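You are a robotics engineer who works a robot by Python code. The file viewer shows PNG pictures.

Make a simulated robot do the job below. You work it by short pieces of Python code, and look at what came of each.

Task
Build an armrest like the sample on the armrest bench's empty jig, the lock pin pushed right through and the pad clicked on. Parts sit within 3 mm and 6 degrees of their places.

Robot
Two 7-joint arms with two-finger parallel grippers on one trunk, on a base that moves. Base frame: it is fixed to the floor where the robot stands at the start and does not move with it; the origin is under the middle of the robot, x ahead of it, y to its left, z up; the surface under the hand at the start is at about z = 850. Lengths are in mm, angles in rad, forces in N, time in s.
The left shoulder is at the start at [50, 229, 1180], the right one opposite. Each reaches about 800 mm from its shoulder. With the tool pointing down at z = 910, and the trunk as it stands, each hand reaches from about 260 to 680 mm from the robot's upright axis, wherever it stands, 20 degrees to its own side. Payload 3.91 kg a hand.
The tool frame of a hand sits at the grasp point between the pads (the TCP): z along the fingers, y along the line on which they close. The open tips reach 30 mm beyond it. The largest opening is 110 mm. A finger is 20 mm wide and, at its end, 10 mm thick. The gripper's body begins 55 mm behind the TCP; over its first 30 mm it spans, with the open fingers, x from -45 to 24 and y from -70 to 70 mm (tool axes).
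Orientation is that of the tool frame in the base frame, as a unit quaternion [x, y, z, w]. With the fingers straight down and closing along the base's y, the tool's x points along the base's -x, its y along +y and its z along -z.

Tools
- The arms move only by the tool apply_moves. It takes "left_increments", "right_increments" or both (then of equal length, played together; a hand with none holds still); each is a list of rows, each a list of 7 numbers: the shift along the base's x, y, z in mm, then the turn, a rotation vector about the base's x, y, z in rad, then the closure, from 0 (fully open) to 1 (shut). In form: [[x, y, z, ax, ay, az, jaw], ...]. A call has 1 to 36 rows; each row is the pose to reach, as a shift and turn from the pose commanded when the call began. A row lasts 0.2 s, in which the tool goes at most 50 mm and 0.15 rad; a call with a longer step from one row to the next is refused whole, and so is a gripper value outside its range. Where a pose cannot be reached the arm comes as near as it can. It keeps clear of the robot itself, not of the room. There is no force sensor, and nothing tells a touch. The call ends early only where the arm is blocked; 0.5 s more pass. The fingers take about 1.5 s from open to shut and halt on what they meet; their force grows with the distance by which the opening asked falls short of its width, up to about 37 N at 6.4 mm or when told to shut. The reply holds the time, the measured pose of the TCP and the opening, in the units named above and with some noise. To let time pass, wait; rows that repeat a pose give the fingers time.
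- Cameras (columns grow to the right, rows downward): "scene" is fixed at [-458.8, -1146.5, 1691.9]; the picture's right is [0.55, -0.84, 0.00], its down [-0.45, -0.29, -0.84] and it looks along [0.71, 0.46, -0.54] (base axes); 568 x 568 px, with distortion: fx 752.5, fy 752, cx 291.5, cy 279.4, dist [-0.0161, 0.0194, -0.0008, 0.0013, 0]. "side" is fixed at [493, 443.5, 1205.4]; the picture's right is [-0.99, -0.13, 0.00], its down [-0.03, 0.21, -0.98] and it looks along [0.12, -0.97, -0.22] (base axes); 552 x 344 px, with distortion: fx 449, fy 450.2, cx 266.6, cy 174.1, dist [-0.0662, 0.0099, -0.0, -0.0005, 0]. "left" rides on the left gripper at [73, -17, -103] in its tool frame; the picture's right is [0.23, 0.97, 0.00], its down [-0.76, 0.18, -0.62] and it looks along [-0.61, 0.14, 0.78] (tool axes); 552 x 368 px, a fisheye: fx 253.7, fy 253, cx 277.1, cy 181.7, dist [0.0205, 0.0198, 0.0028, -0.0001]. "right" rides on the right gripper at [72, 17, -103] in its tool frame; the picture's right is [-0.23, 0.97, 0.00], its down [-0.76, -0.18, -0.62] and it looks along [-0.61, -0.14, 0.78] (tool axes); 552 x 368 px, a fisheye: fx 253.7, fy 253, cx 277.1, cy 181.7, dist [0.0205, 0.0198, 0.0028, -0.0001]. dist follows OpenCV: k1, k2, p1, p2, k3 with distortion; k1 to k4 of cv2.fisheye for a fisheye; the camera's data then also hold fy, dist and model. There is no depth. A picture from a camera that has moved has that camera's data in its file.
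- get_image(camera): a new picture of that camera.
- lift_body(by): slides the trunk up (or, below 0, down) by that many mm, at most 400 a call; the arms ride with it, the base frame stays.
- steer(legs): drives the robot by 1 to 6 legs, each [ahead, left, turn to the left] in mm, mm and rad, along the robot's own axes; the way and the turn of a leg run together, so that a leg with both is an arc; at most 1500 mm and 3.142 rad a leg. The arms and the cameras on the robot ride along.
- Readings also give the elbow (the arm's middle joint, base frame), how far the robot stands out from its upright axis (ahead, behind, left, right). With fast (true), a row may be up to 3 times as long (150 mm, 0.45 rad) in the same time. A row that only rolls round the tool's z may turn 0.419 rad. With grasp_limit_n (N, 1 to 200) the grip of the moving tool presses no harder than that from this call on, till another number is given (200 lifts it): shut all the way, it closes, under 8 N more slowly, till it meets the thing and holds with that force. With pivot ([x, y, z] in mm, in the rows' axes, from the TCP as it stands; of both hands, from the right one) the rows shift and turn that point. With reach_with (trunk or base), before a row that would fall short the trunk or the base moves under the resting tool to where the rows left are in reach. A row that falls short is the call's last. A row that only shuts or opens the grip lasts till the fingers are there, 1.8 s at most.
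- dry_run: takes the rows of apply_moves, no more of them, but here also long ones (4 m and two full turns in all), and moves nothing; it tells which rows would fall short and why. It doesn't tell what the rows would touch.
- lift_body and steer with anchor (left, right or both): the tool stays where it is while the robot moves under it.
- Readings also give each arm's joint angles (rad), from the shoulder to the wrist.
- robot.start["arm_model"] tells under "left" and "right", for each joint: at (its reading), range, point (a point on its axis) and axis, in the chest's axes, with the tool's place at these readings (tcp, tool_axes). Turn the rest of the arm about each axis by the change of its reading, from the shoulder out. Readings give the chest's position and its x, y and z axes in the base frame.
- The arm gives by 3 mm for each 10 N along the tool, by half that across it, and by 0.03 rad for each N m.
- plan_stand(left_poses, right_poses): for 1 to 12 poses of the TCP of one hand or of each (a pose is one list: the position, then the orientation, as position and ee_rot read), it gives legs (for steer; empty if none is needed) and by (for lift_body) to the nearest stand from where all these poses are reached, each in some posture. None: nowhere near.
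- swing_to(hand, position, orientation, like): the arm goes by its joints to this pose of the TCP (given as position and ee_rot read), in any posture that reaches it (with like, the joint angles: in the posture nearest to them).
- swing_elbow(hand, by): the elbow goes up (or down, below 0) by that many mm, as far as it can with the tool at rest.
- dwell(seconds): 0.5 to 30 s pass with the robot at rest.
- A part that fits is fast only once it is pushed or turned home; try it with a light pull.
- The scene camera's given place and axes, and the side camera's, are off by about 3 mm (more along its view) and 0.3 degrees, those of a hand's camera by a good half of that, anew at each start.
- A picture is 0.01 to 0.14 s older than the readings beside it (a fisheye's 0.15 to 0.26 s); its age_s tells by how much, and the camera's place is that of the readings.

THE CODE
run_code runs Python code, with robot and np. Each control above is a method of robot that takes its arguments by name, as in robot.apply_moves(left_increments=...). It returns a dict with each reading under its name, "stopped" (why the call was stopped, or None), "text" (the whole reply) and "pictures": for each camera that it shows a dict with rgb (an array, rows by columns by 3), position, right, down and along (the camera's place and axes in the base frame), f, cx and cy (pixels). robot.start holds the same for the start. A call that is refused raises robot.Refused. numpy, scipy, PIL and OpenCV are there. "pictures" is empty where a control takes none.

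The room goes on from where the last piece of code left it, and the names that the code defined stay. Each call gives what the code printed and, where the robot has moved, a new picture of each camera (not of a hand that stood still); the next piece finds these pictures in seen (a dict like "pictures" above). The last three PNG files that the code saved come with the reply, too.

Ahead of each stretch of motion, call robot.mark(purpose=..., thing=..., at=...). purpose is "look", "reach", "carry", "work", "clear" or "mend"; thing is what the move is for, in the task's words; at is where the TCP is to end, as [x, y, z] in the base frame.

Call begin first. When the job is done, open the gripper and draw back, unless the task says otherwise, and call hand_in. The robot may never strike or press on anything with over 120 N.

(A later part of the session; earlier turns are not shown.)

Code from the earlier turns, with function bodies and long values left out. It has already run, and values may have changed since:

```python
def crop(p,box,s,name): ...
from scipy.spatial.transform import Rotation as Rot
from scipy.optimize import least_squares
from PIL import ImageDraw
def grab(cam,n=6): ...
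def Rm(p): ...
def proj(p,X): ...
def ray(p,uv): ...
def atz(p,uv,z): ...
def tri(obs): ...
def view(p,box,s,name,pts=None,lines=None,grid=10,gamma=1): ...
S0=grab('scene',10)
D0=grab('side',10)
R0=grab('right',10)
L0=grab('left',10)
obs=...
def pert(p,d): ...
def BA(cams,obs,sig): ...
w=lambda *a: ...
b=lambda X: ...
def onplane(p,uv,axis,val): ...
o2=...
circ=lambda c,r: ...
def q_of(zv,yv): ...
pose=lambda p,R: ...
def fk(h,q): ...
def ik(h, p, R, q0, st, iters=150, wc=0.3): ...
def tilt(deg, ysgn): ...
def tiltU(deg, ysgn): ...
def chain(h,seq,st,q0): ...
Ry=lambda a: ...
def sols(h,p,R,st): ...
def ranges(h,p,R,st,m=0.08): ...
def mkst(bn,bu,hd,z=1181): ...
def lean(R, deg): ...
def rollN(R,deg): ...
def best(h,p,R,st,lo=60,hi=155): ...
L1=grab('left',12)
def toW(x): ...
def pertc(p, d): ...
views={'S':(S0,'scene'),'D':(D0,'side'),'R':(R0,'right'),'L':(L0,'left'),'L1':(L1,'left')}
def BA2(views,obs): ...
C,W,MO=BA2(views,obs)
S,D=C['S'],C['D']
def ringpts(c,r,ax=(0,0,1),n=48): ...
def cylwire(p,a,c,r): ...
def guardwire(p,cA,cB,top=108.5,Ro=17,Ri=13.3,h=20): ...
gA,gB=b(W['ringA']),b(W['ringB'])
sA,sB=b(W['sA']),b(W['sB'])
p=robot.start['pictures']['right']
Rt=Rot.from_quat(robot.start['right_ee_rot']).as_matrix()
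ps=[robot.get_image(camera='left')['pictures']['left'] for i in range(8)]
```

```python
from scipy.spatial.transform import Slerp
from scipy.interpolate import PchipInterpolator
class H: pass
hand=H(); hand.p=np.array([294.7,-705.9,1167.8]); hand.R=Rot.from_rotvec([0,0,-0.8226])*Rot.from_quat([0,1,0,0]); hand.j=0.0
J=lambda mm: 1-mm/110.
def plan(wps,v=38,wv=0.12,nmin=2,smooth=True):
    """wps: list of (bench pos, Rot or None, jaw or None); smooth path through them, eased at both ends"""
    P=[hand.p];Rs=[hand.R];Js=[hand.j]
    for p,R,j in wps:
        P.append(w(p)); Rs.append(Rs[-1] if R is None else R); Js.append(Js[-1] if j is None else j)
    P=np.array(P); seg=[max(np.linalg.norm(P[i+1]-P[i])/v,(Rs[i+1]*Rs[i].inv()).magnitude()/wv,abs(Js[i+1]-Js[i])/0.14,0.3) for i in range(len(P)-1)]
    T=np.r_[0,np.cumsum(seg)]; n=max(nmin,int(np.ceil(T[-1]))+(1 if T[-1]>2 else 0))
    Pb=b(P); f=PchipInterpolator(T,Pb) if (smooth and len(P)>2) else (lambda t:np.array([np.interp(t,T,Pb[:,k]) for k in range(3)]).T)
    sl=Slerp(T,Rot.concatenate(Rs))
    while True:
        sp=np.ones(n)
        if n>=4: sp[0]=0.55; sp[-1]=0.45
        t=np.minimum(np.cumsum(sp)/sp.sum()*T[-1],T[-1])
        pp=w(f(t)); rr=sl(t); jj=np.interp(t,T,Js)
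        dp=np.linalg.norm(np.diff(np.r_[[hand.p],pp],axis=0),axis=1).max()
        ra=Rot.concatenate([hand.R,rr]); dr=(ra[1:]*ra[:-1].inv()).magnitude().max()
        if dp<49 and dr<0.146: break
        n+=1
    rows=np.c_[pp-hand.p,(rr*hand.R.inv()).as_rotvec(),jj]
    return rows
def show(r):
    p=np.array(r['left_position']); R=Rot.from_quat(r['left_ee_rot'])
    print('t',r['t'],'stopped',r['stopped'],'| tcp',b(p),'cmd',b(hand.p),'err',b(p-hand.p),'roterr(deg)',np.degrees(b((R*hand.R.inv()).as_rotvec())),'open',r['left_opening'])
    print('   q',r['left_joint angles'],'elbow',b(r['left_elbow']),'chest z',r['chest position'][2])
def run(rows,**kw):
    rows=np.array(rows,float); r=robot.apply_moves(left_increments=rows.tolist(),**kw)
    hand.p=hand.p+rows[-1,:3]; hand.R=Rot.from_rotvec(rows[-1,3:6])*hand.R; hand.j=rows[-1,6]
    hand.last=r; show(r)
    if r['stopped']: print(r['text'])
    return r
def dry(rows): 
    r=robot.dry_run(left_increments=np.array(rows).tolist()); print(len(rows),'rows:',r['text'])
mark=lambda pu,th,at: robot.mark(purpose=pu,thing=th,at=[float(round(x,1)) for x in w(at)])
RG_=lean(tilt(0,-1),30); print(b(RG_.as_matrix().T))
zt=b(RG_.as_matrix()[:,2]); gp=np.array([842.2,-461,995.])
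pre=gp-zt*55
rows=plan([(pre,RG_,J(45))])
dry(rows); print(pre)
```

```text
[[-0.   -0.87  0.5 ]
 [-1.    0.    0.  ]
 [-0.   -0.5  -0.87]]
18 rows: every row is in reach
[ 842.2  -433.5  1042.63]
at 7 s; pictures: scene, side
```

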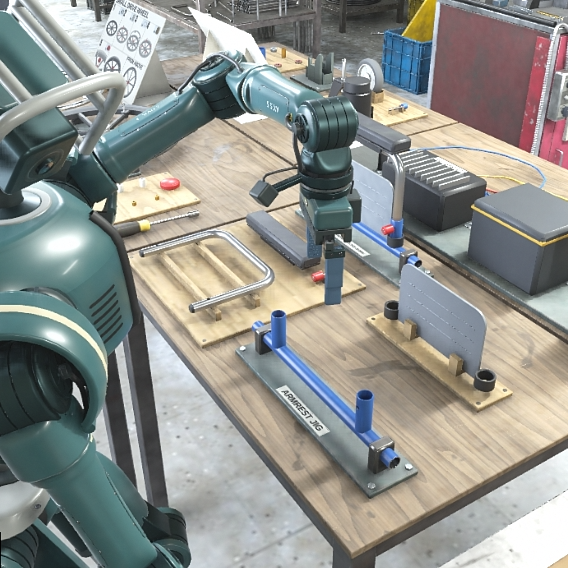

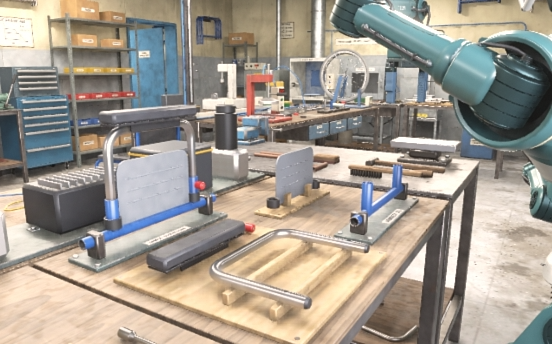

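```python
mark('reach','side guard',pre)
r=run(rows)
def pics(n=4):
    Sx=pertc(grab('scene',n),MO['scene']); Dx=pertc(grab('side',n),MO['side']); Lr=grab('left',n); return Sx,Dx,pertc(Lr,MO['left']),Lr
S2,D2,L2,L2r=pics()
view(L2,(140,0,420,230),4,'a.png',lines=guardwire(L2,gA,gB),grid=20)
```

```text
t 11.6 stopped None | tcp [ 841.08 -432.49 1043.8 ] cmd [ 842.2  -433.5  1042.63] err [-1.12  1.01  1.17] roterr(deg) [ 0.17 -0.16  0.09] open 44.7
   q [1.723, 0.527, -1.787, 0.972, -1.004, 1.162, -0.84] elbow [ 624.37 -131.1  1218.9 ] chest z 1179.0
at 12 s; pictures: scene, left, side, a.png
```

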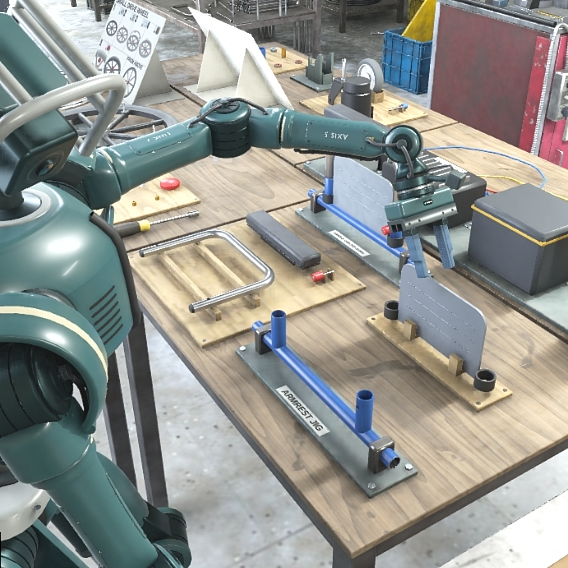

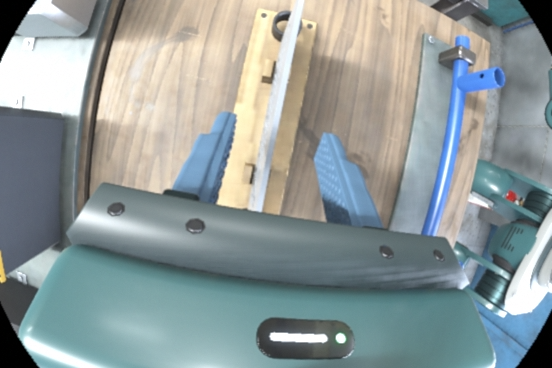

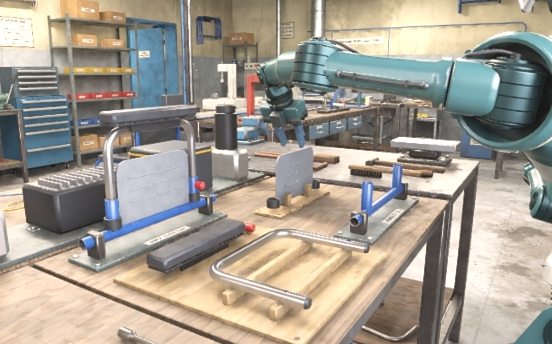

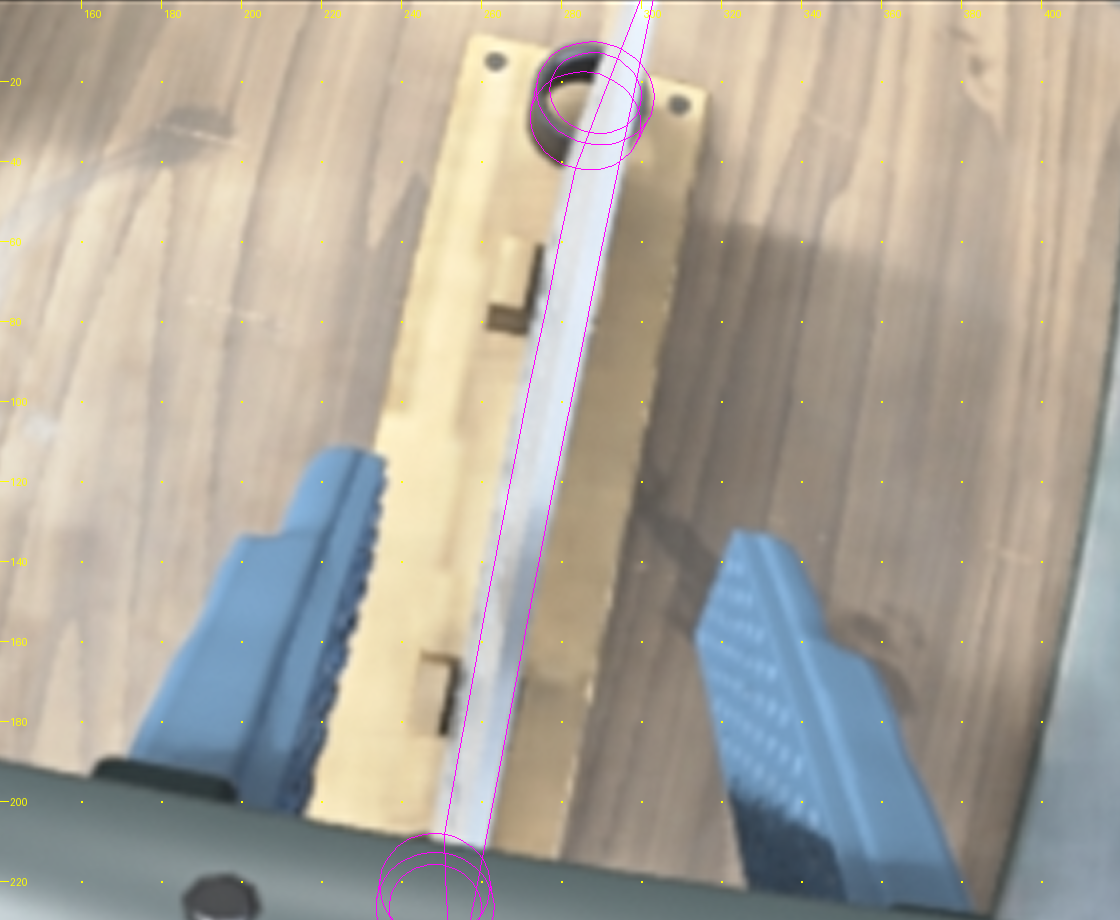

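```python
gp=np.array([843.2,-461.5,994.])
mark('reach','side guard',gp)
rows=plan([(gp,None,J(18))],v=25)
rows=np.r_[rows,[np.r_[rows[-1,:6],1.0]]]
r=run(rows)
S3,D3,L3,L3r=pics()
view(L3,(200,0,380,200),5,'a.png',lines=guardwire(L3,gA,gB),grid=20)
view(S3,(375,215,505,400),5.5,'b.png',lines=guardwire(S3,gA,gB),grid=0)
view(L2,(410,20,530,130),8,'c.png')
```

```text
t 13.5 stopped None | tcp [ 843.72 -463.    994.2 ] cmd [ 843.2 -461.5  994. ] err [ 0.52 -1.5   0.2 ] roterr(deg) [ 0.04 -0.02 -0.22] open 3.3
   q [1.623, 0.429, -1.782, 0.869, -1.018, 1.096, -0.874] elbow [ 624.62 -165.02 1193.7 ] chest z 1179.0
at 14 s; pictures: scene, left, side, a.png, b.png, c.png
```

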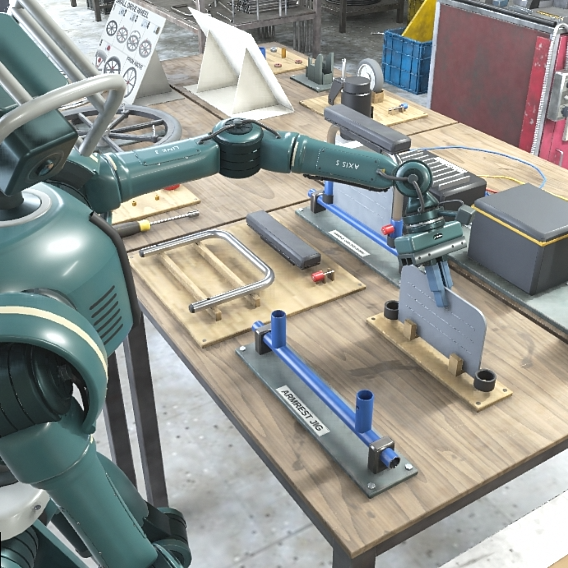

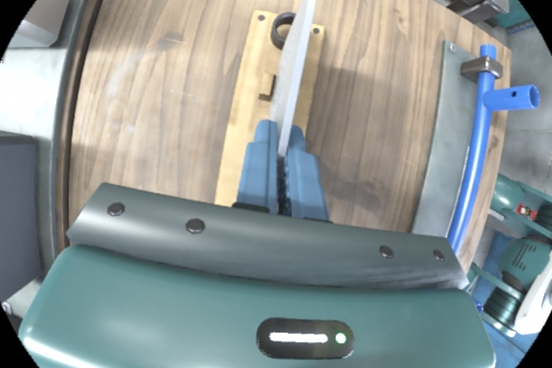

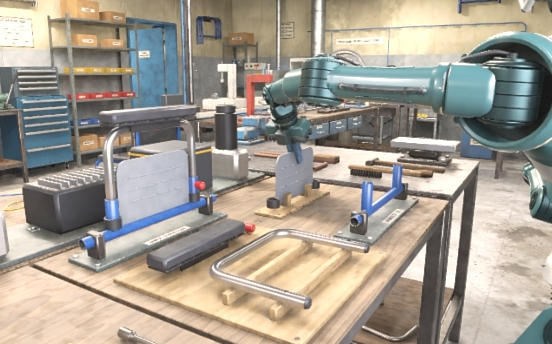

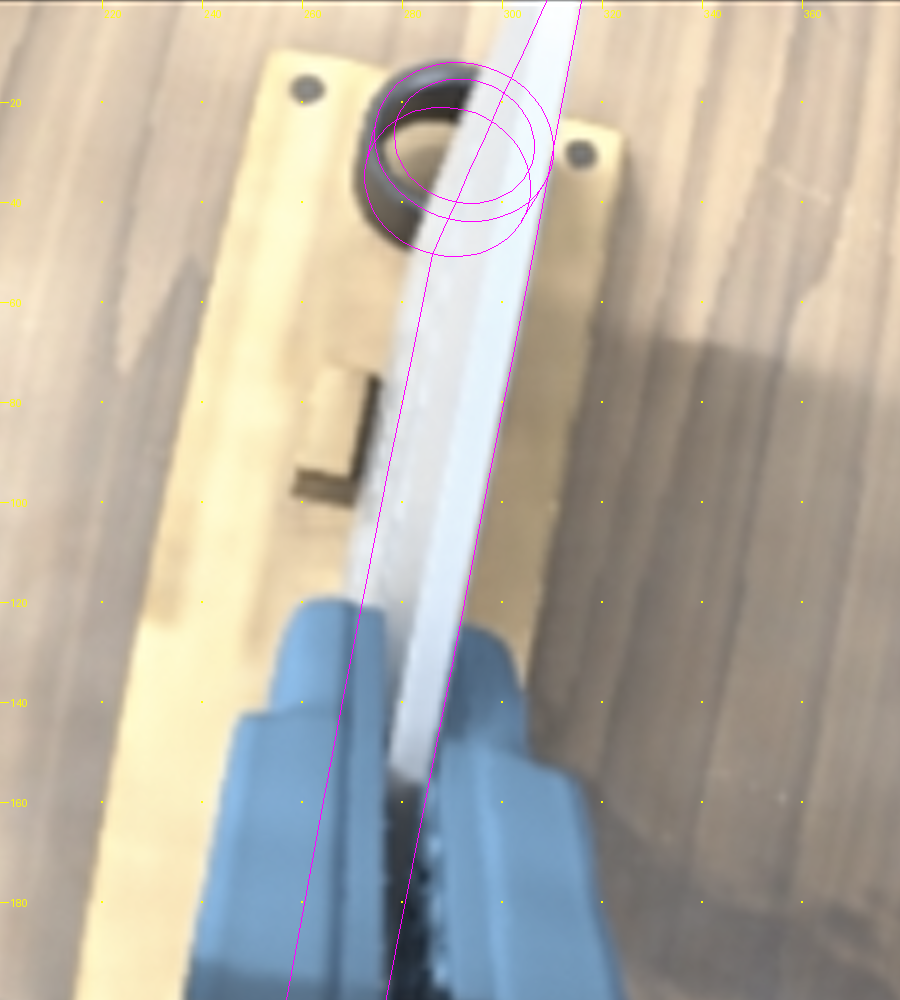

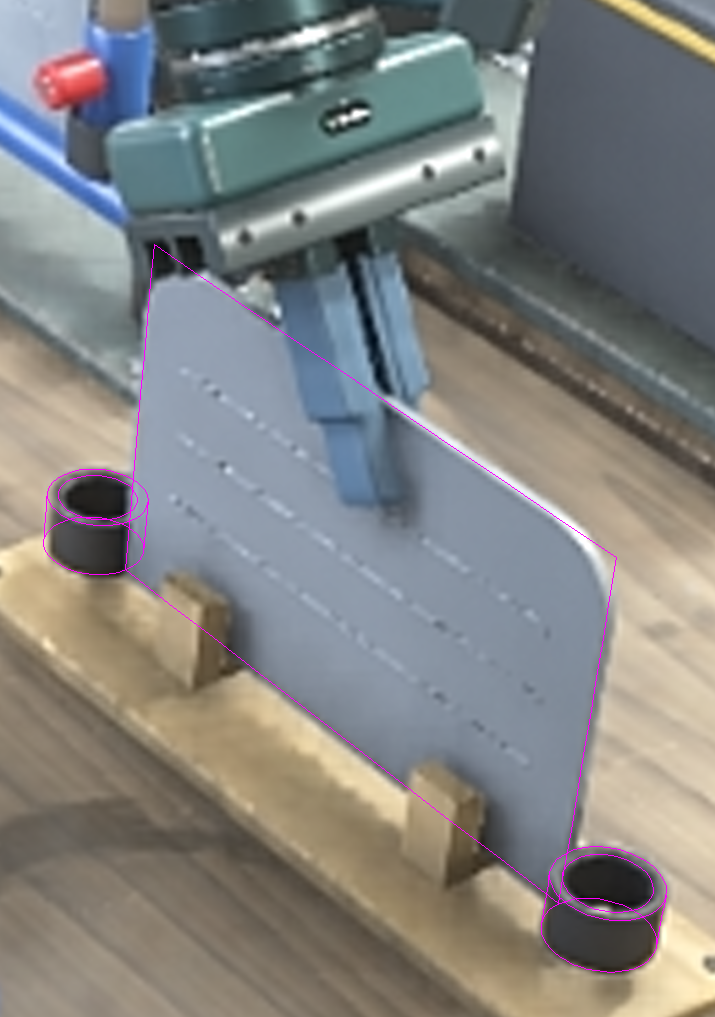

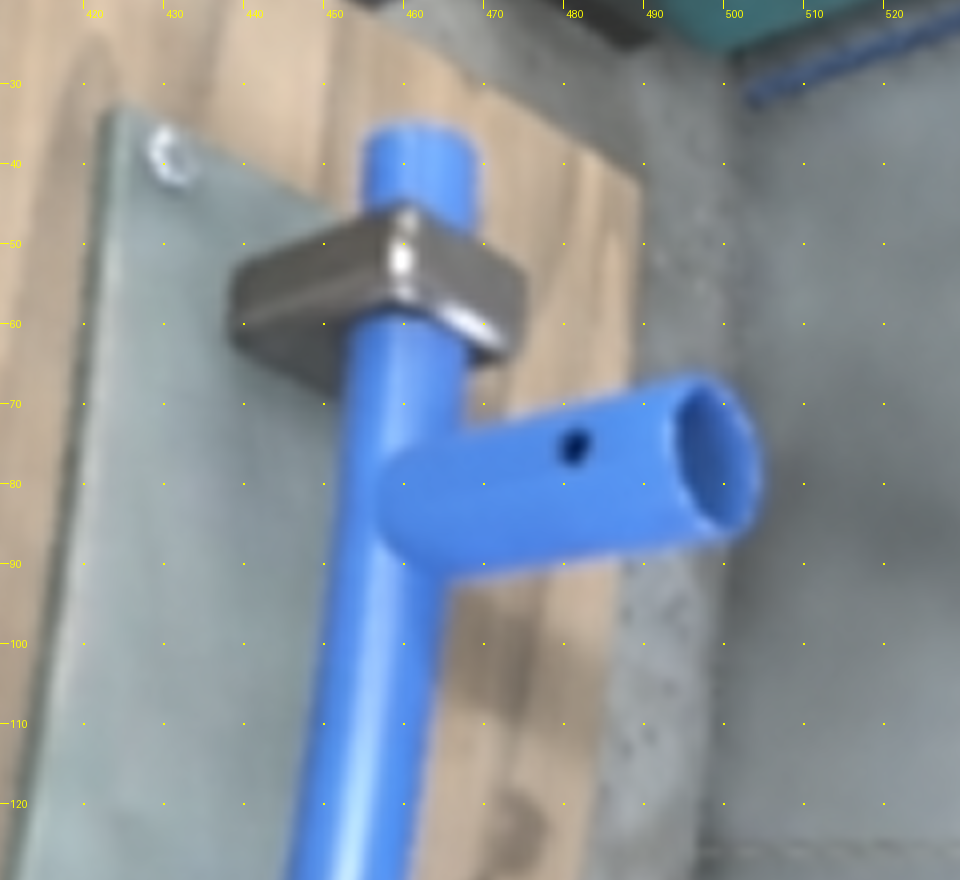

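```python
hov=np.array([593.8,-461.3,1094.5])
rows=plan([((843.2,-461.5,1035),None,None),((800,-461.5,1090),None,None),((660,-461.3,1112),None,None),((597,-461.3,1108),None,None),(hov,None,None)],v=36)
print(b(rows[:,:3]+hand.p)); dry(rows)
mark('carry','side guard',hov)
r=run(rows)
S4,D4,L4,L4r=pics()
kA,kB=b(W['sockA']),b(W['sockB'])
def sockwire(p): return cylwire(p,kA,kA-[0,0,58],12.5)+cylwire(p,kB,kB-[0,0,58],12.5)
wa=lambda p: guardwire(p,kA+[0,0,26],kB+[0,0,26])+sockwire(p)
view(L4,(240,0,340,100),10,'a.png',lines=wa(L4),grid=0)
view(S4,(255,270,395,440),7,'b.png',lines=wa(S4),grid=0)
view(D4,(345,110,420,215),11,'c.png',lines=wa(D4),grid=0)
```

```text
[[ 843.2  -461.5  1013.07]
 [ 841.68 -461.5  1044.33]
 [ 821.78 -461.5  1074.68]
 [ 795.36 -461.5  1091.68]
 [ 766.53 -461.46 1099.84]
 [ 733.26 -461.4  1106.16]
 [ 698.14 -461.33 1110.31]
 [ 663.76 -461.3  1111.98]
 [ 626.05 -461.3  1111.29]
 [ 597.34 -461.3  1108.14]
 [ 593.8  -461.3  1094.5 ]]
11 rows: every row is in reach
t 16.2 stopped None | tcp [ 595.77 -460.91 1093.9 ] cmd [ 593.8 -461.3 1094.5] err [ 1.97  0.39 -0.6 ] roterr(deg) [ 0.1   0.08 -0.24] open 3.3
   q [2.066, 0.714, -1.883, 2.021, -1.253, 0.916, 0.054] elbow [ 589.77  -69.09 1293.  ] chest z 1179.5
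at 16 s; pictures: scene, left, side, a.png, b.png, c.png
```

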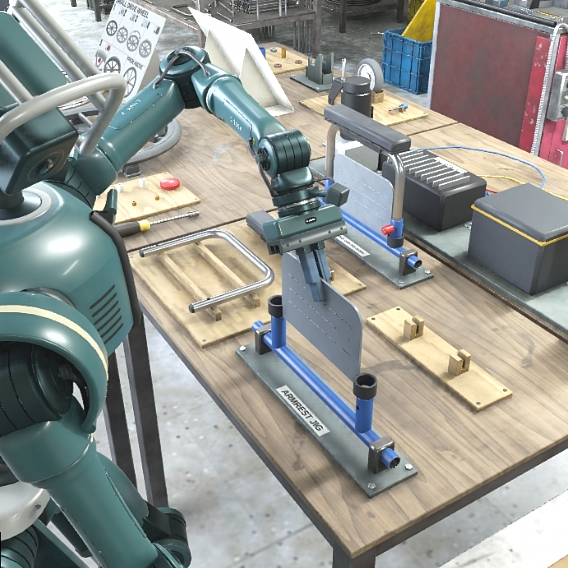

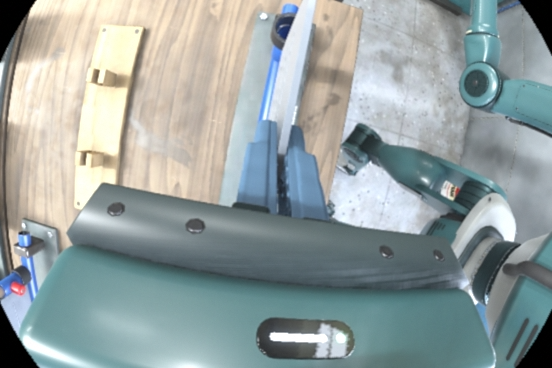

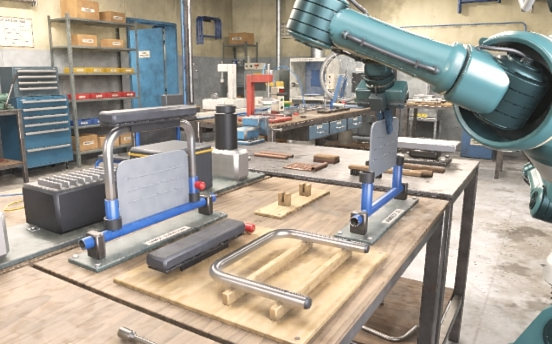

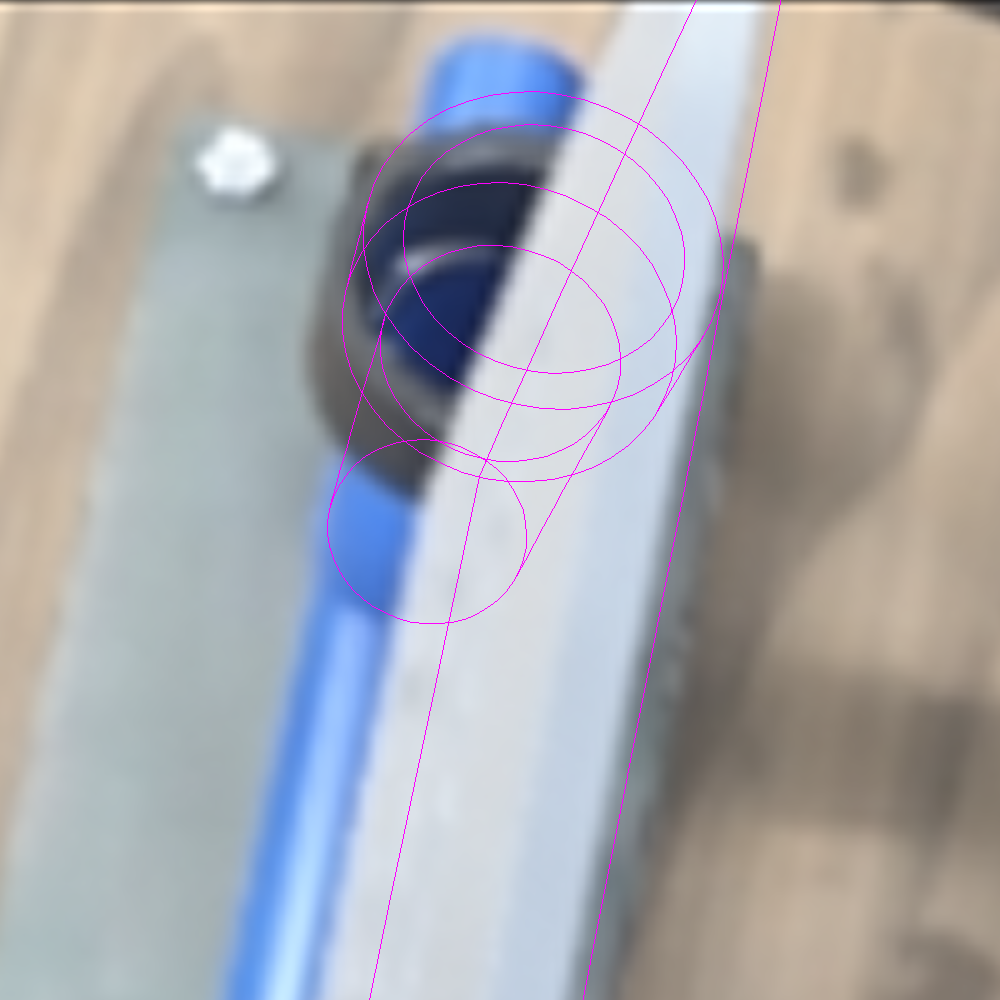

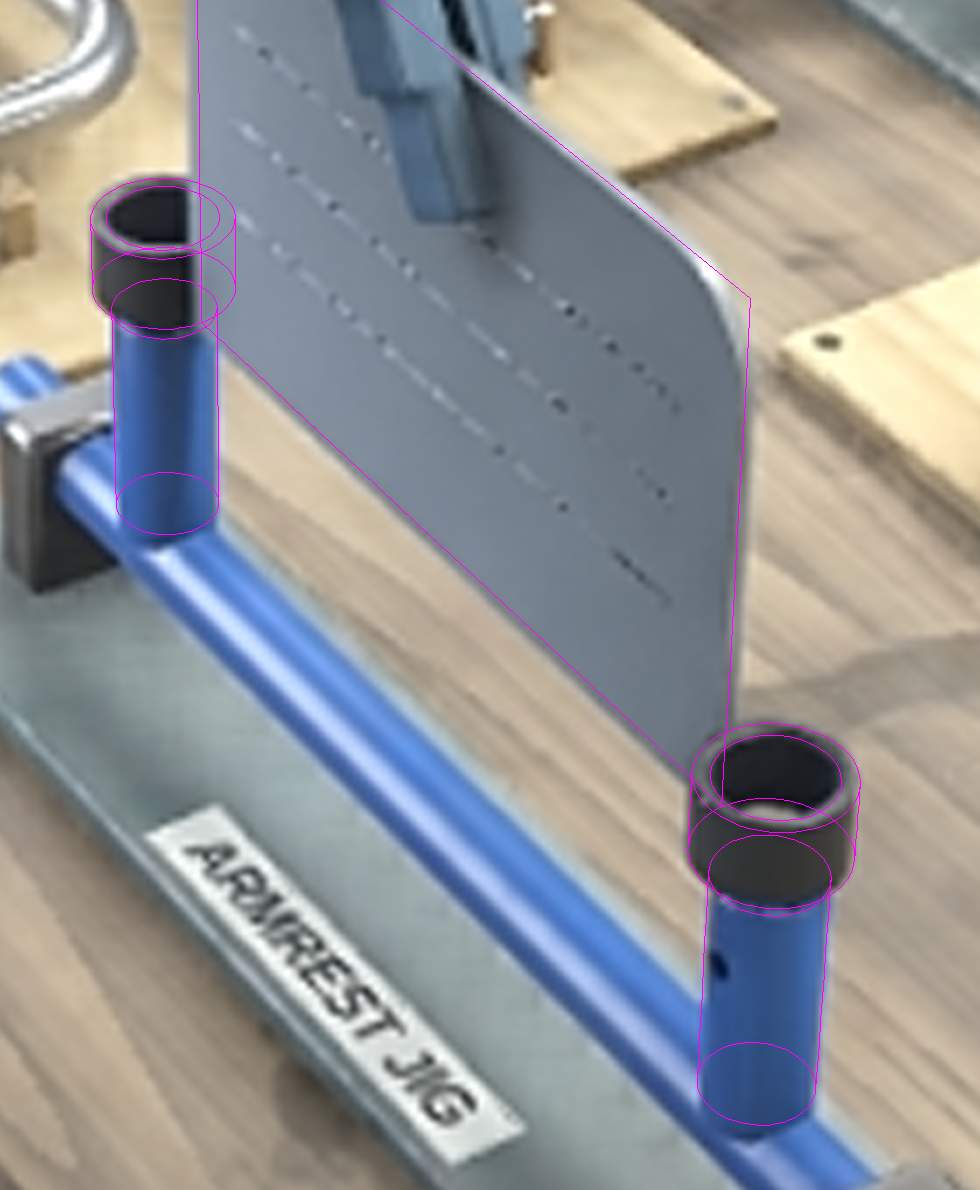

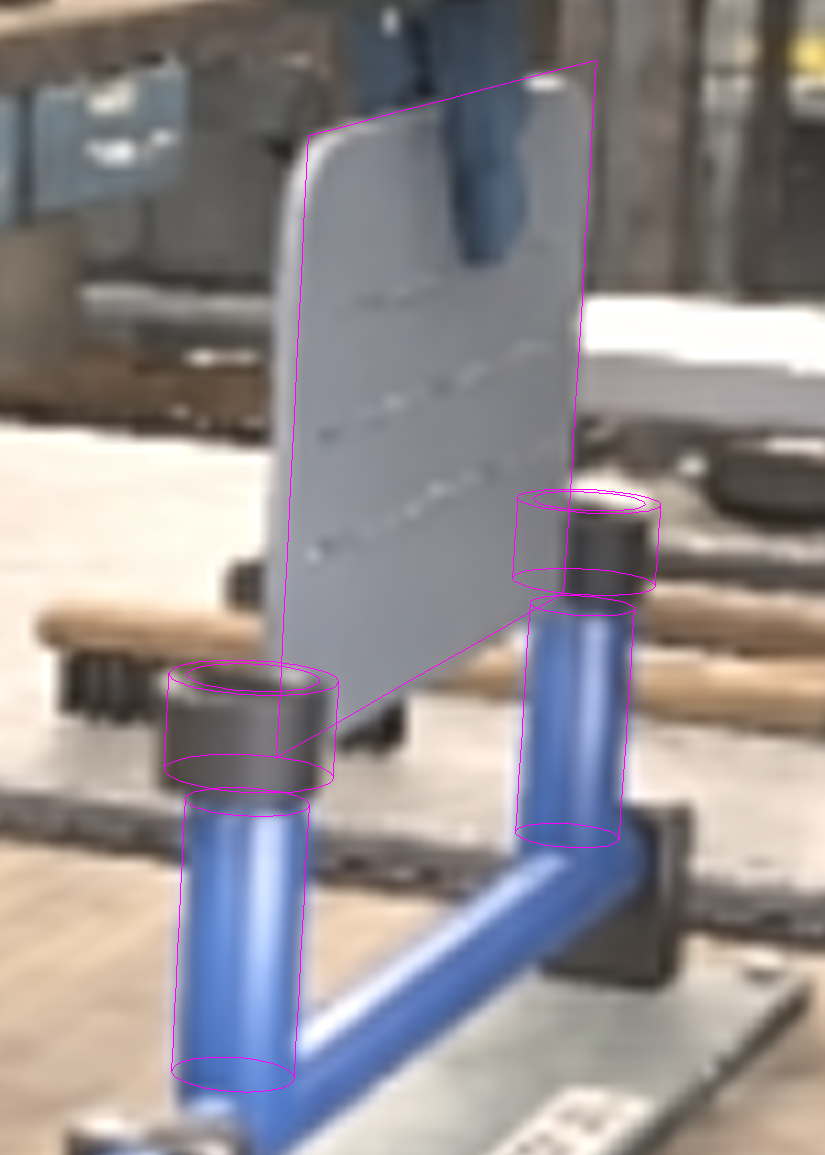

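```python
from scipy.ndimage import map_coordinates, gaussian_filter1d
def edge_find(p,uv,nrm,rng=2.5,pol=0,chan=None):
    img=p['rgb'].astype(np.float32); t=np.arange(-rng-1,rng+1.001,0.125)
    xy=uv[:,None,:]+t[None,:,None]*nrm[:,None,:]
    chs=[img[...,k] for k in range(3)] if chan is None else [img@np.array(chan,np.float32)]
    pr=np.array([map_coordinates(c,[xy[...,1],xy[...,0]],order=3,mode='nearest') for c in chs])
    g=gaussian_filter1d(pr,3,axis=2,order=1)*8
    m=np.sqrt((g**2).mean(0)) if pol==0 else np.maximum(pol*g.mean(0),0)
    m=m*(np.abs(t)<=rng); i=m.argmax(1); s=m.max(1)
    ok=(np.abs(t[i])<rng-0.1)
    return t[i],s*ok
def unit(v): v=np.array(v,float); return v/np.linalg.norm(v)
def sil(p,a,c,r,n=12,sides=(1,-1)):
    """silhouette points of a cylinder (bench coords) and outward dirs"""
    a=np.array(a,float);c=np.array(c,float); ax=unit(c-a)
    o=b(p['position'])-a; o-=ax*(o@ax); d=np.linalg.norm(o); o/=d; s=np.cross(ax,o); k=r/d; X=[];T=[];O=[]
    for sg in sides:
        off=(k*o+sg*np.sqrt(1-k*k)*s); X.append(np.linspace(a,c,n)+r*off); T.append(np.tile(ax,(n,1))); O.append(np.tile(off,(n,1)))
    return np.vstack(X),np.vstack(T),np.vstack(O)
def arc(p,c,r,a0,a1,n=12,ax=(0,0,1)):
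    """arc about ax; angle 0 points at the camera"""
    ax=unit(ax); o=b(p['position'])-c; o-=ax*(o@ax); o=unit(o); s=np.cross(ax,o); t=np.radians(np.linspace(a0,a1,n))
    O=np.outer(np.cos(t),o)+np.outer(np.sin(t),s); return c+r*O,np.cross(ax,O),O
def imgn(p,X,T,O):
    uv=proj(p,w(X)); t=proj(p,w(X+0.2*T))-uv; t/=np.linalg.norm(t,axis=1)[:,None]; n=np.c_[-t[:,1],t[:,0]]
    o=proj(p,w(X+0.2*O))-uv; n*=np.sign((n*o).sum(1))[:,None]; return uv,n
def fit_edges(model,x0,sig,rngs=(2.5,1.8,1.3),thr=6,verbose=True):
    """model(x) -> list of (cam,(X,T,O),pol,chan)"""
    x0=np.array(x0,float); x=x0.copy(); sig=np.array(sig,float)
    for rg in rngs:
        meas=[]
        for p,E,pol,ch in model(x):
            uv,n=imgn(p,*E); d,s=edge_find(p,uv,n,rg,pol,ch); meas.append((uv+d[:,None]*n,n,np.where(s>thr,np.minimum(s/20,1),0)))
        def f(x):
            r=[]
            for (p,E,pol,ch),(m,n,wt) in zip(model(x),meas): r+=list(((proj(p,w(E[0]))-m)*n).sum(1)*wt/0.3)
            return np.r_[r,(x-x0)/sig]
        s=least_squares(f,x,loss='soft_l1',diff_step=None,x_scale=sig,jac=lambda x:np.array([(f(x+0.01*np.eye(len(x))[k])-f(x-0.01*np.eye(len(x))[k]))/0.02 for k in range(len(x))]).T); x=s.x
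    sd=np.sqrt(np.diag(np.linalg.inv(s.jac.T@s.jac)))
    res=[]
    for (p,E,pol,ch),(m,n,wt) in zip(model(x),meas):
        e=((m-proj(p,w(E[0])))*n).sum(1); res.append((round(float(np.average(e,weights=wt+1e-6)),2),int((wt>0).sum())))
    if verbose: print('x',x,'sd',sd,'\n res',res)
    fit_edges.meas=[(mm[0],m[0][m[2]>0]) for mm,m in zip(model(x),meas)]
    return x
def showfit(p,box,s,name,lines=None,gamma=1):
    im=view(p,box,s,None,lines=lines,grid=0,gamma=gamma); Dw=ImageDraw.Draw(im)
    for q,m in fit_edges.meas:
        if q is p:
            for u,v in m:
                X=(u-box[0]+0.5)*s-0.5;Y=(v-box[1]+0.5)*s-0.5; Dw.ellipse([X-1.5,Y-1.5,X+1.5,Y+1.5],fill=(0,255,0))
    im.save(name)
ez=np.array([0,0,1.])
# sockets in the two fixed cameras (blue channel contrast)
BL=(-1,0,1)
for cams_ in ((S,D),(S4,D4)):
  for k,nm in((kA,'A'),(kB,'B')):
    m=lambda x:[(p,sil(p,np.r_[x[:2],k[2]-8],np.r_[x[:2],k[2]-40],x[2],14,(sd,)),0,None) for p in cams_ for sd in(1,-1)]
    print(nm,k); fit_edges(m,[k[0],k[1],12.5],[5,5,1])
```

```text
A [ 593.48 -346.83  965.85]
x [ 593.09 -346.94   12.26] sd [0.12 0.23 0.09] 
 res [(0.02, 14), (0.08, 14), (-0.05, 14), (-0.11, 10)]
B [ 593.3  -586.5   966.09]
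x [ 593.27 -586.84   12.02] sd [0.15 0.21 0.09] 
 res [(0.0, 13), (0.01, 14), (-0.02, 14), (-0.05, 7)]
A [ 593.48 -346.83  965.85]
x [ 593.05 -346.95   12.24] sd [0.12 0.23 0.09] 
 res [(0.02, 14), (0.07, 12), (-0.06, 13), (-0.11, 10)]
B [ 593.3  -586.5   966.09]
x [ 593.27 -586.83   12.05] sd [0.13 0.2  0.08] 
 res [(0.01, 14), (0.01, 14), (-0.02, 14), (-0.03, 12)]
at 16 s; pictures: none, as the robot has not moved
```

```python
kA=np.array([593.1,-346.9,965.9]); kB=np.array([593.3,-586.8,966.0])
def side_of(p,c,sg):   # which silhouette side is toward -N (sg=-1) or +N
    for sd in(1,-1):
        if np.sign(sil(p,c,c-ez,17,2,(sd,))[2][0,0])==sg: return sd
def gmodel(Sx,Dx,Lx=None):
    def m(x):
        n0,u0,z0,yaw,pit,Ro,h=x   # yaw, pit: mm at ring A
        cA=np.array([n0+yaw,u0+120,z0+pit]); cB=np.array([n0-yaw,u0-120,z0-pit]); out=[]
        sl=lambda p,c,sg: sil(p,c-ez*4,c-ez*(h-3),Ro,7,(side_of(p,c,sg),))
        out+=[(Sx,sl(Sx,cB,-1),0,None),(Sx,sl(Sx,cB,1),0,None),(Sx,sl(Sx,cA,-1),0,None)]
        out+=[(Sx,arc(Sx,cB,Ro,105,175,8),0,None),(Sx,arc(Sx,cA,Ro,180,255,8),0,None)]
        out+=[(Sx,arc(Sx,cB-ez*h,Ro,-75,75,14),0,None),(Sx,arc(Sx,cA-ez*h,Ro,-75,0,8),0,None)]
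        out+=[(Dx,sl(Dx,cA,-1),0,None),(Dx,sl(Dx,cA,1),0,None),(Dx,sl(Dx,cB,-1),0,None)]
        out+=[(Dx,arc(Dx,cA-ez*h,Ro,-60,60,10),0,None),(Dx,arc(Dx,cB-ez*h,Ro,0,60,5),0,None)]
        if Lx is not None: out+=[(Lx,arc(Lx,cB-ez*h,Ro,25,85,10),0,None)]
        return out
    return m
x0=fit_edges(gmodel(S,D),[842.2,-467,891.5,0,0,17,21],[5,5,5,3,3,1,2])
showfit(S,(375,290,505,400),8,'a.png')
x4=fit_edges(gmodel(S4,D4),[595,-465,990,0,0,x0[5],x0[6]],[5,5,5,3,3,.1,.1])
cA=np.array([x4[0]+x4[3],x4[1]+120,x4[2]+x4[4]]); cB=np.array([x4[0]-x4[3],x4[1]-120,x4[2]-x4[4]])
print(cA-kA,cB-kB)
showfit(S4,(260,285,385,410),8,'b.png')
view(L4,(250,0,330,70),12,'c.png',lines=guardwire(L4,cA,cB,Ro=x4[5],h=x4[6])+sockwire(L4),grid=0,gamma=0.7)
```

```text
x [ 842.58 -467.45  887.6    -0.28   -0.03   16.66   17.1 ] sd [0.16 0.18 0.44 0.15 0.18 0.12 0.47] 
 res [(0.31, 5), (0.15, 7), (-0.11, 7), (0.12, 4), (0.06, 7), (-0.05, 14), (-0.17, 8), (0.09, 7), (-0.19, 7), (-0.07, 7), (0.15, 10), (0.13, 5)]
x [ 594.9  -463.58  989.15    0.1    -0.05   16.86   19.75] sd [0.15 0.23 0.42 0.12 0.2  0.1  0.44] 
 res [(0.1, 7), (-0.04, 7), (-0.07, 7), (0.27, 8), (0.77, 3), (0.05, 14), (0.25, 8), (-0.05, 7), (-0.15, 7), (-0.01, 7), (0.12, 10), (0.4, 5)]
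[ 1.9   3.32 23.2 ] [ 1.5   3.22 23.2 ]
at 16 s; pictures: a.png, b.png, c.png
```

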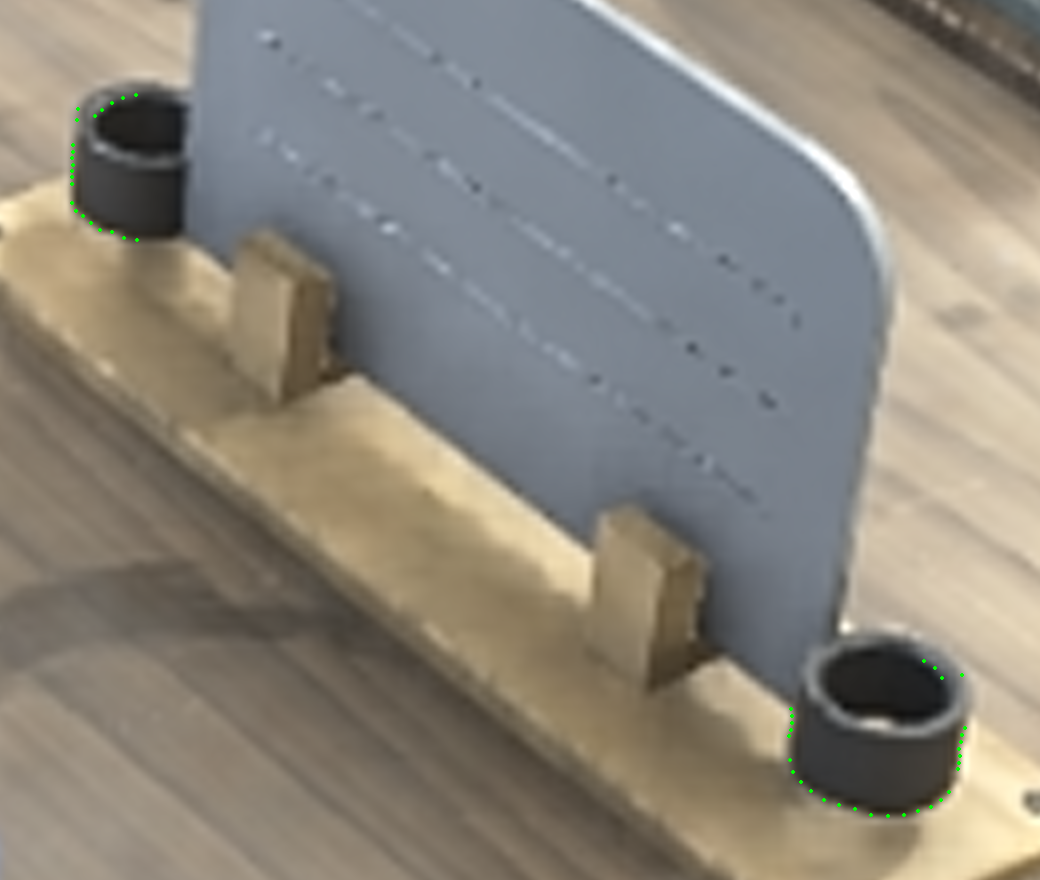

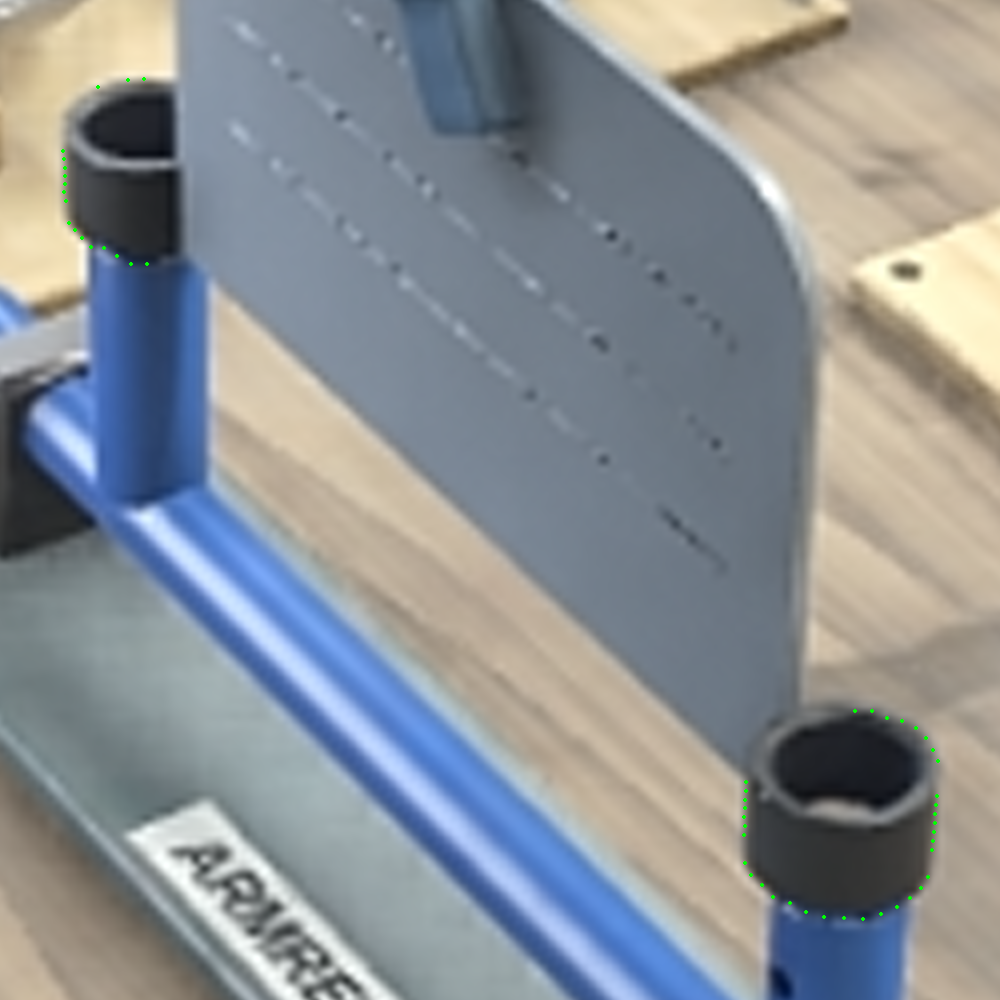

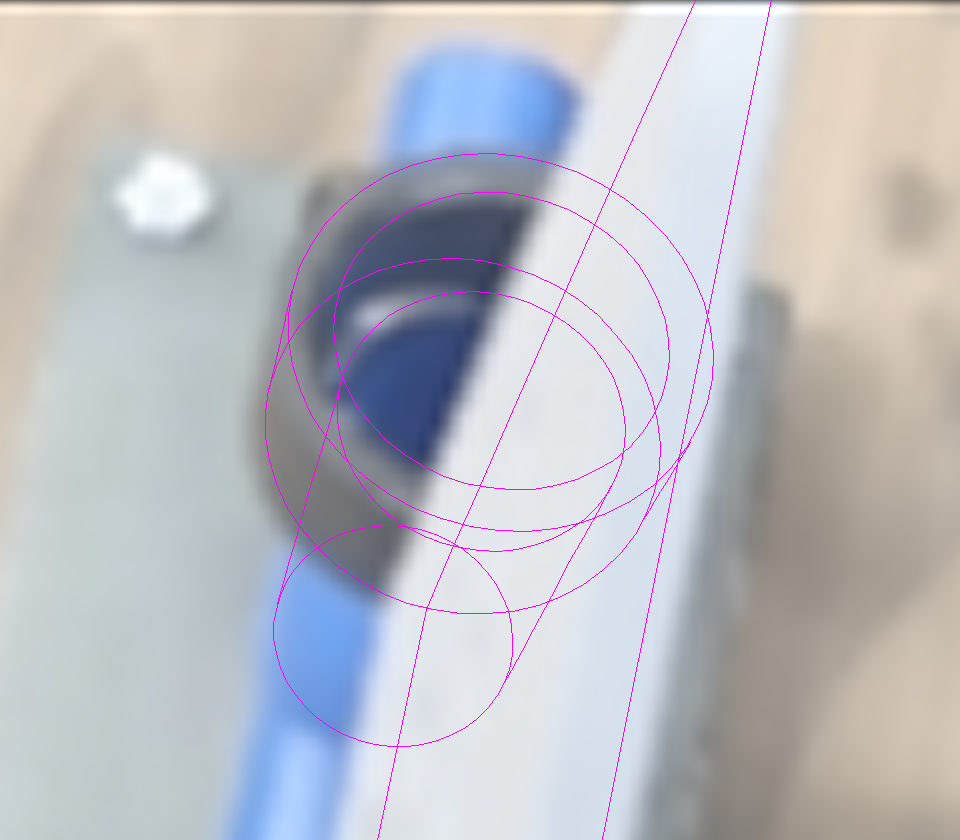

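```python
def nudge(d,rot=None,jaw=None,n=2,**kw):
    R=hand.R if rot is None else Rot.from_rotvec(w(np.radians(rot)))*hand.R
    return run(plan([(b(hand.p)+d,R,jaw)],nmin=n),**kw)
mark('carry','side guard',b(hand.p)+[-2,-3,-1])
r=nudge([-2.0,-3.0,-1.0])
S5,D5,L5,L5r=pics()
x5=fit_edges(gmodel(S5,D5),[593.2,-466.8,989,0,0,16.85,20.5],[5,5,5,3,3,.1,.3])
cA=np.array([x5[0]+x5[3],x5[1]+120,x5[2]+x5[4]]); cB=np.array([x5[0]-x5[3],x5[1]-120,x5[2]-x5[4]])
print(cA-kA,cB-kB)
view(L5,(250,0,330,70),12,'c.png',lines=guardwire(L5,cA,cB,Ro=x5[5],h=x5[6])+sockwire(L5),grid=0,gamma=0.7)
view(D5,(350,145,415,200),14,'b.png',grid=0)
```

```text
t 16.8 stopped None | tcp [ 591.95 -464.33 1093.1 ] cmd [ 591.8 -464.3 1093.5] err [ 0.15 -0.03 -0.4 ] roterr(deg) [0.2  0.08 0.02] open 3.3
   q [2.066, 0.703, -1.881, 2.025, -1.257, 0.913, 0.068] elbow [ 591.01  -70.83 1293.1 ] chest z 1179.5
x [ 592.43 -465.41  990.27    0.11    0.11   16.85   20.63] sd [0.16 0.23 0.28 0.13 0.16 0.07 0.24] 
 res [(0.09, 7), (-0.04, 7), (-0.12, 7), (0.08, 8), (0.03, 5), (-0.05, 14), (-0.18, 8), (0.34, 6), (-0.04, 7), (0.07, 7), (0.34, 10), (0.49, 5)]
[-0.57  1.49 24.48] [-0.98  1.39 24.16]
at 17 s; pictures: scene, left, side, c.png, b.png
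```

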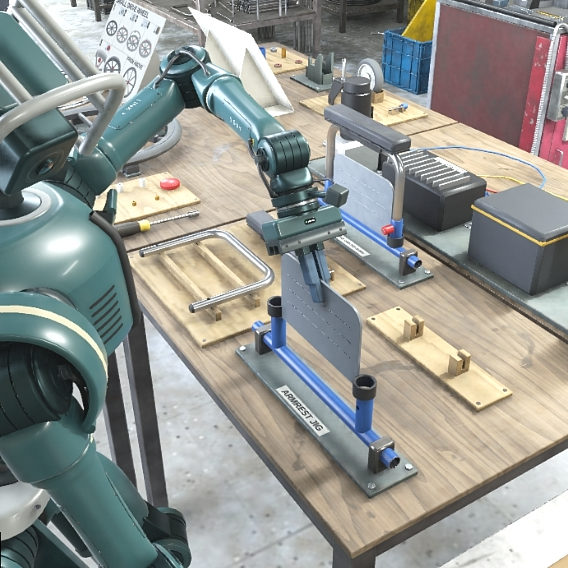

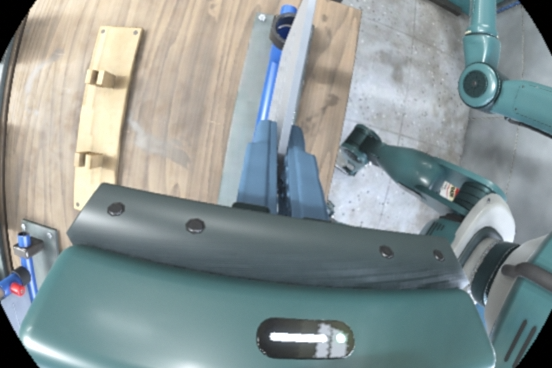

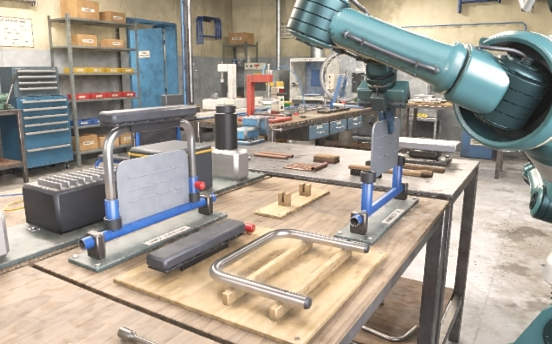

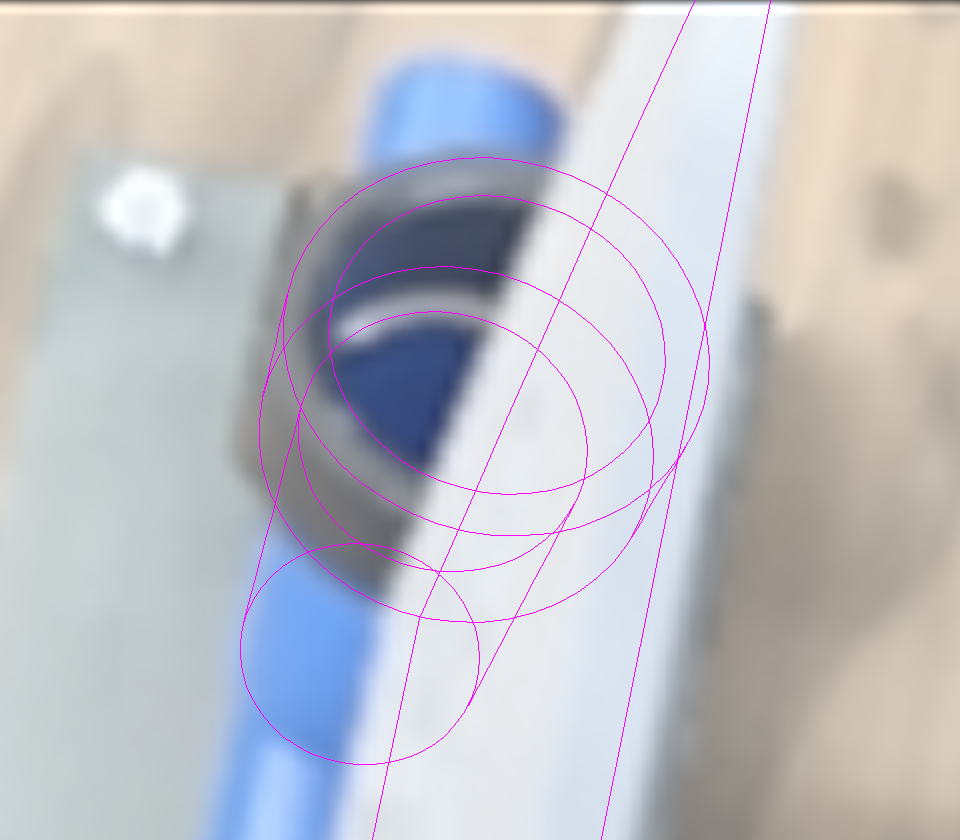

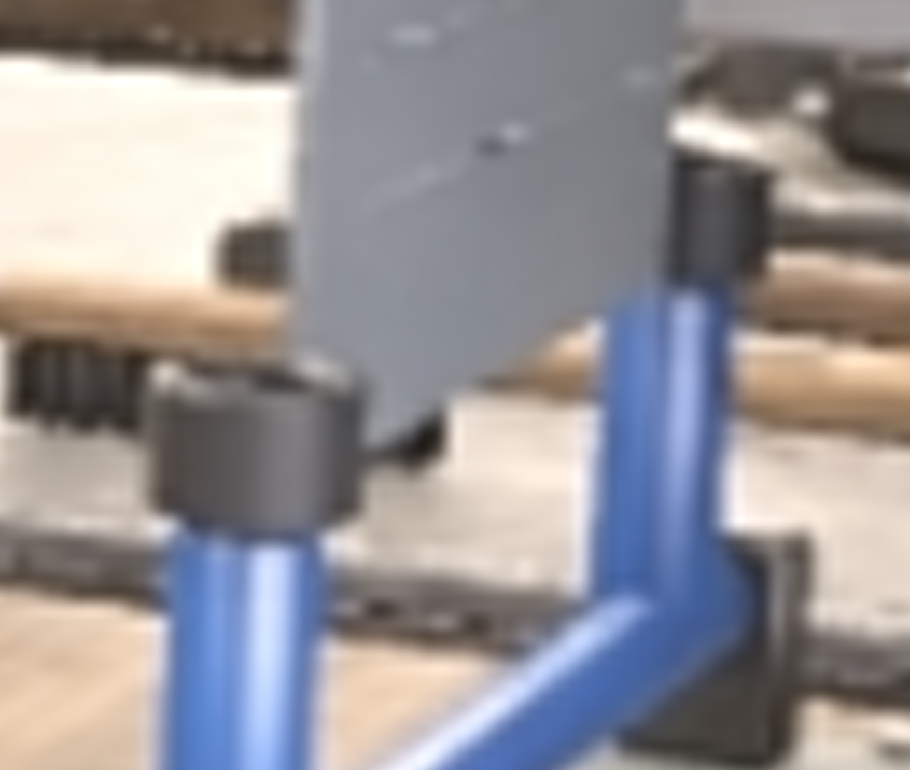

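```python
p0=b(hand.p)+[0.5,-1.7,0]
mark('carry','side guard',p0+[0,0,-61])
r=run(plan([(p0+[0,0,-1.5],None,None)],nmin=1).tolist()+[np.r_[w(p0+[0,0,-dz])-hand.p,0,0,0,1] for dz in(5,10)])
S6,D6,L6,L6r=pics(2)
x6=fit_edges(gmodel(S6,D6),[593.2,-466.8,980,0,0,16.85,20.5],[5,5,5,3,3,.1,.3])
view(S6,(255,270,395,440),6,'b.png',grid=0)
```

```text
t 17.8 stopped None | tcp [ 593.49 -465.27 1081.7 ] cmd [ 592.3 -466.  1083.5] err [ 1.19  0.73 -1.8 ] roterr(deg) [ 0.33 -0.13  0.08] open 3.3
   q [2.051, 0.693, -1.897, 2.025, -1.288, 0.895, 0.084] elbow [ 593.37  -74.26 1291.6 ] chest z 1179.5
x [ 593.2  -467.56  979.81   -0.13    1.     16.87   20.63] sd [0.12 0.2  0.25 0.12 0.14 0.07 0.23] 
 res [(0.09, 7), (0.02, 7), (-0.1, 7), (-0.04, 8), (0.02, 8), (-0.04, 13), (-0.03, 8), (0.16, 7), (0.02, 7), (-0.1, 7), (0.13, 9), (0.02, 5)]
at 18 s; pictures: scene, left, side, b.png
```

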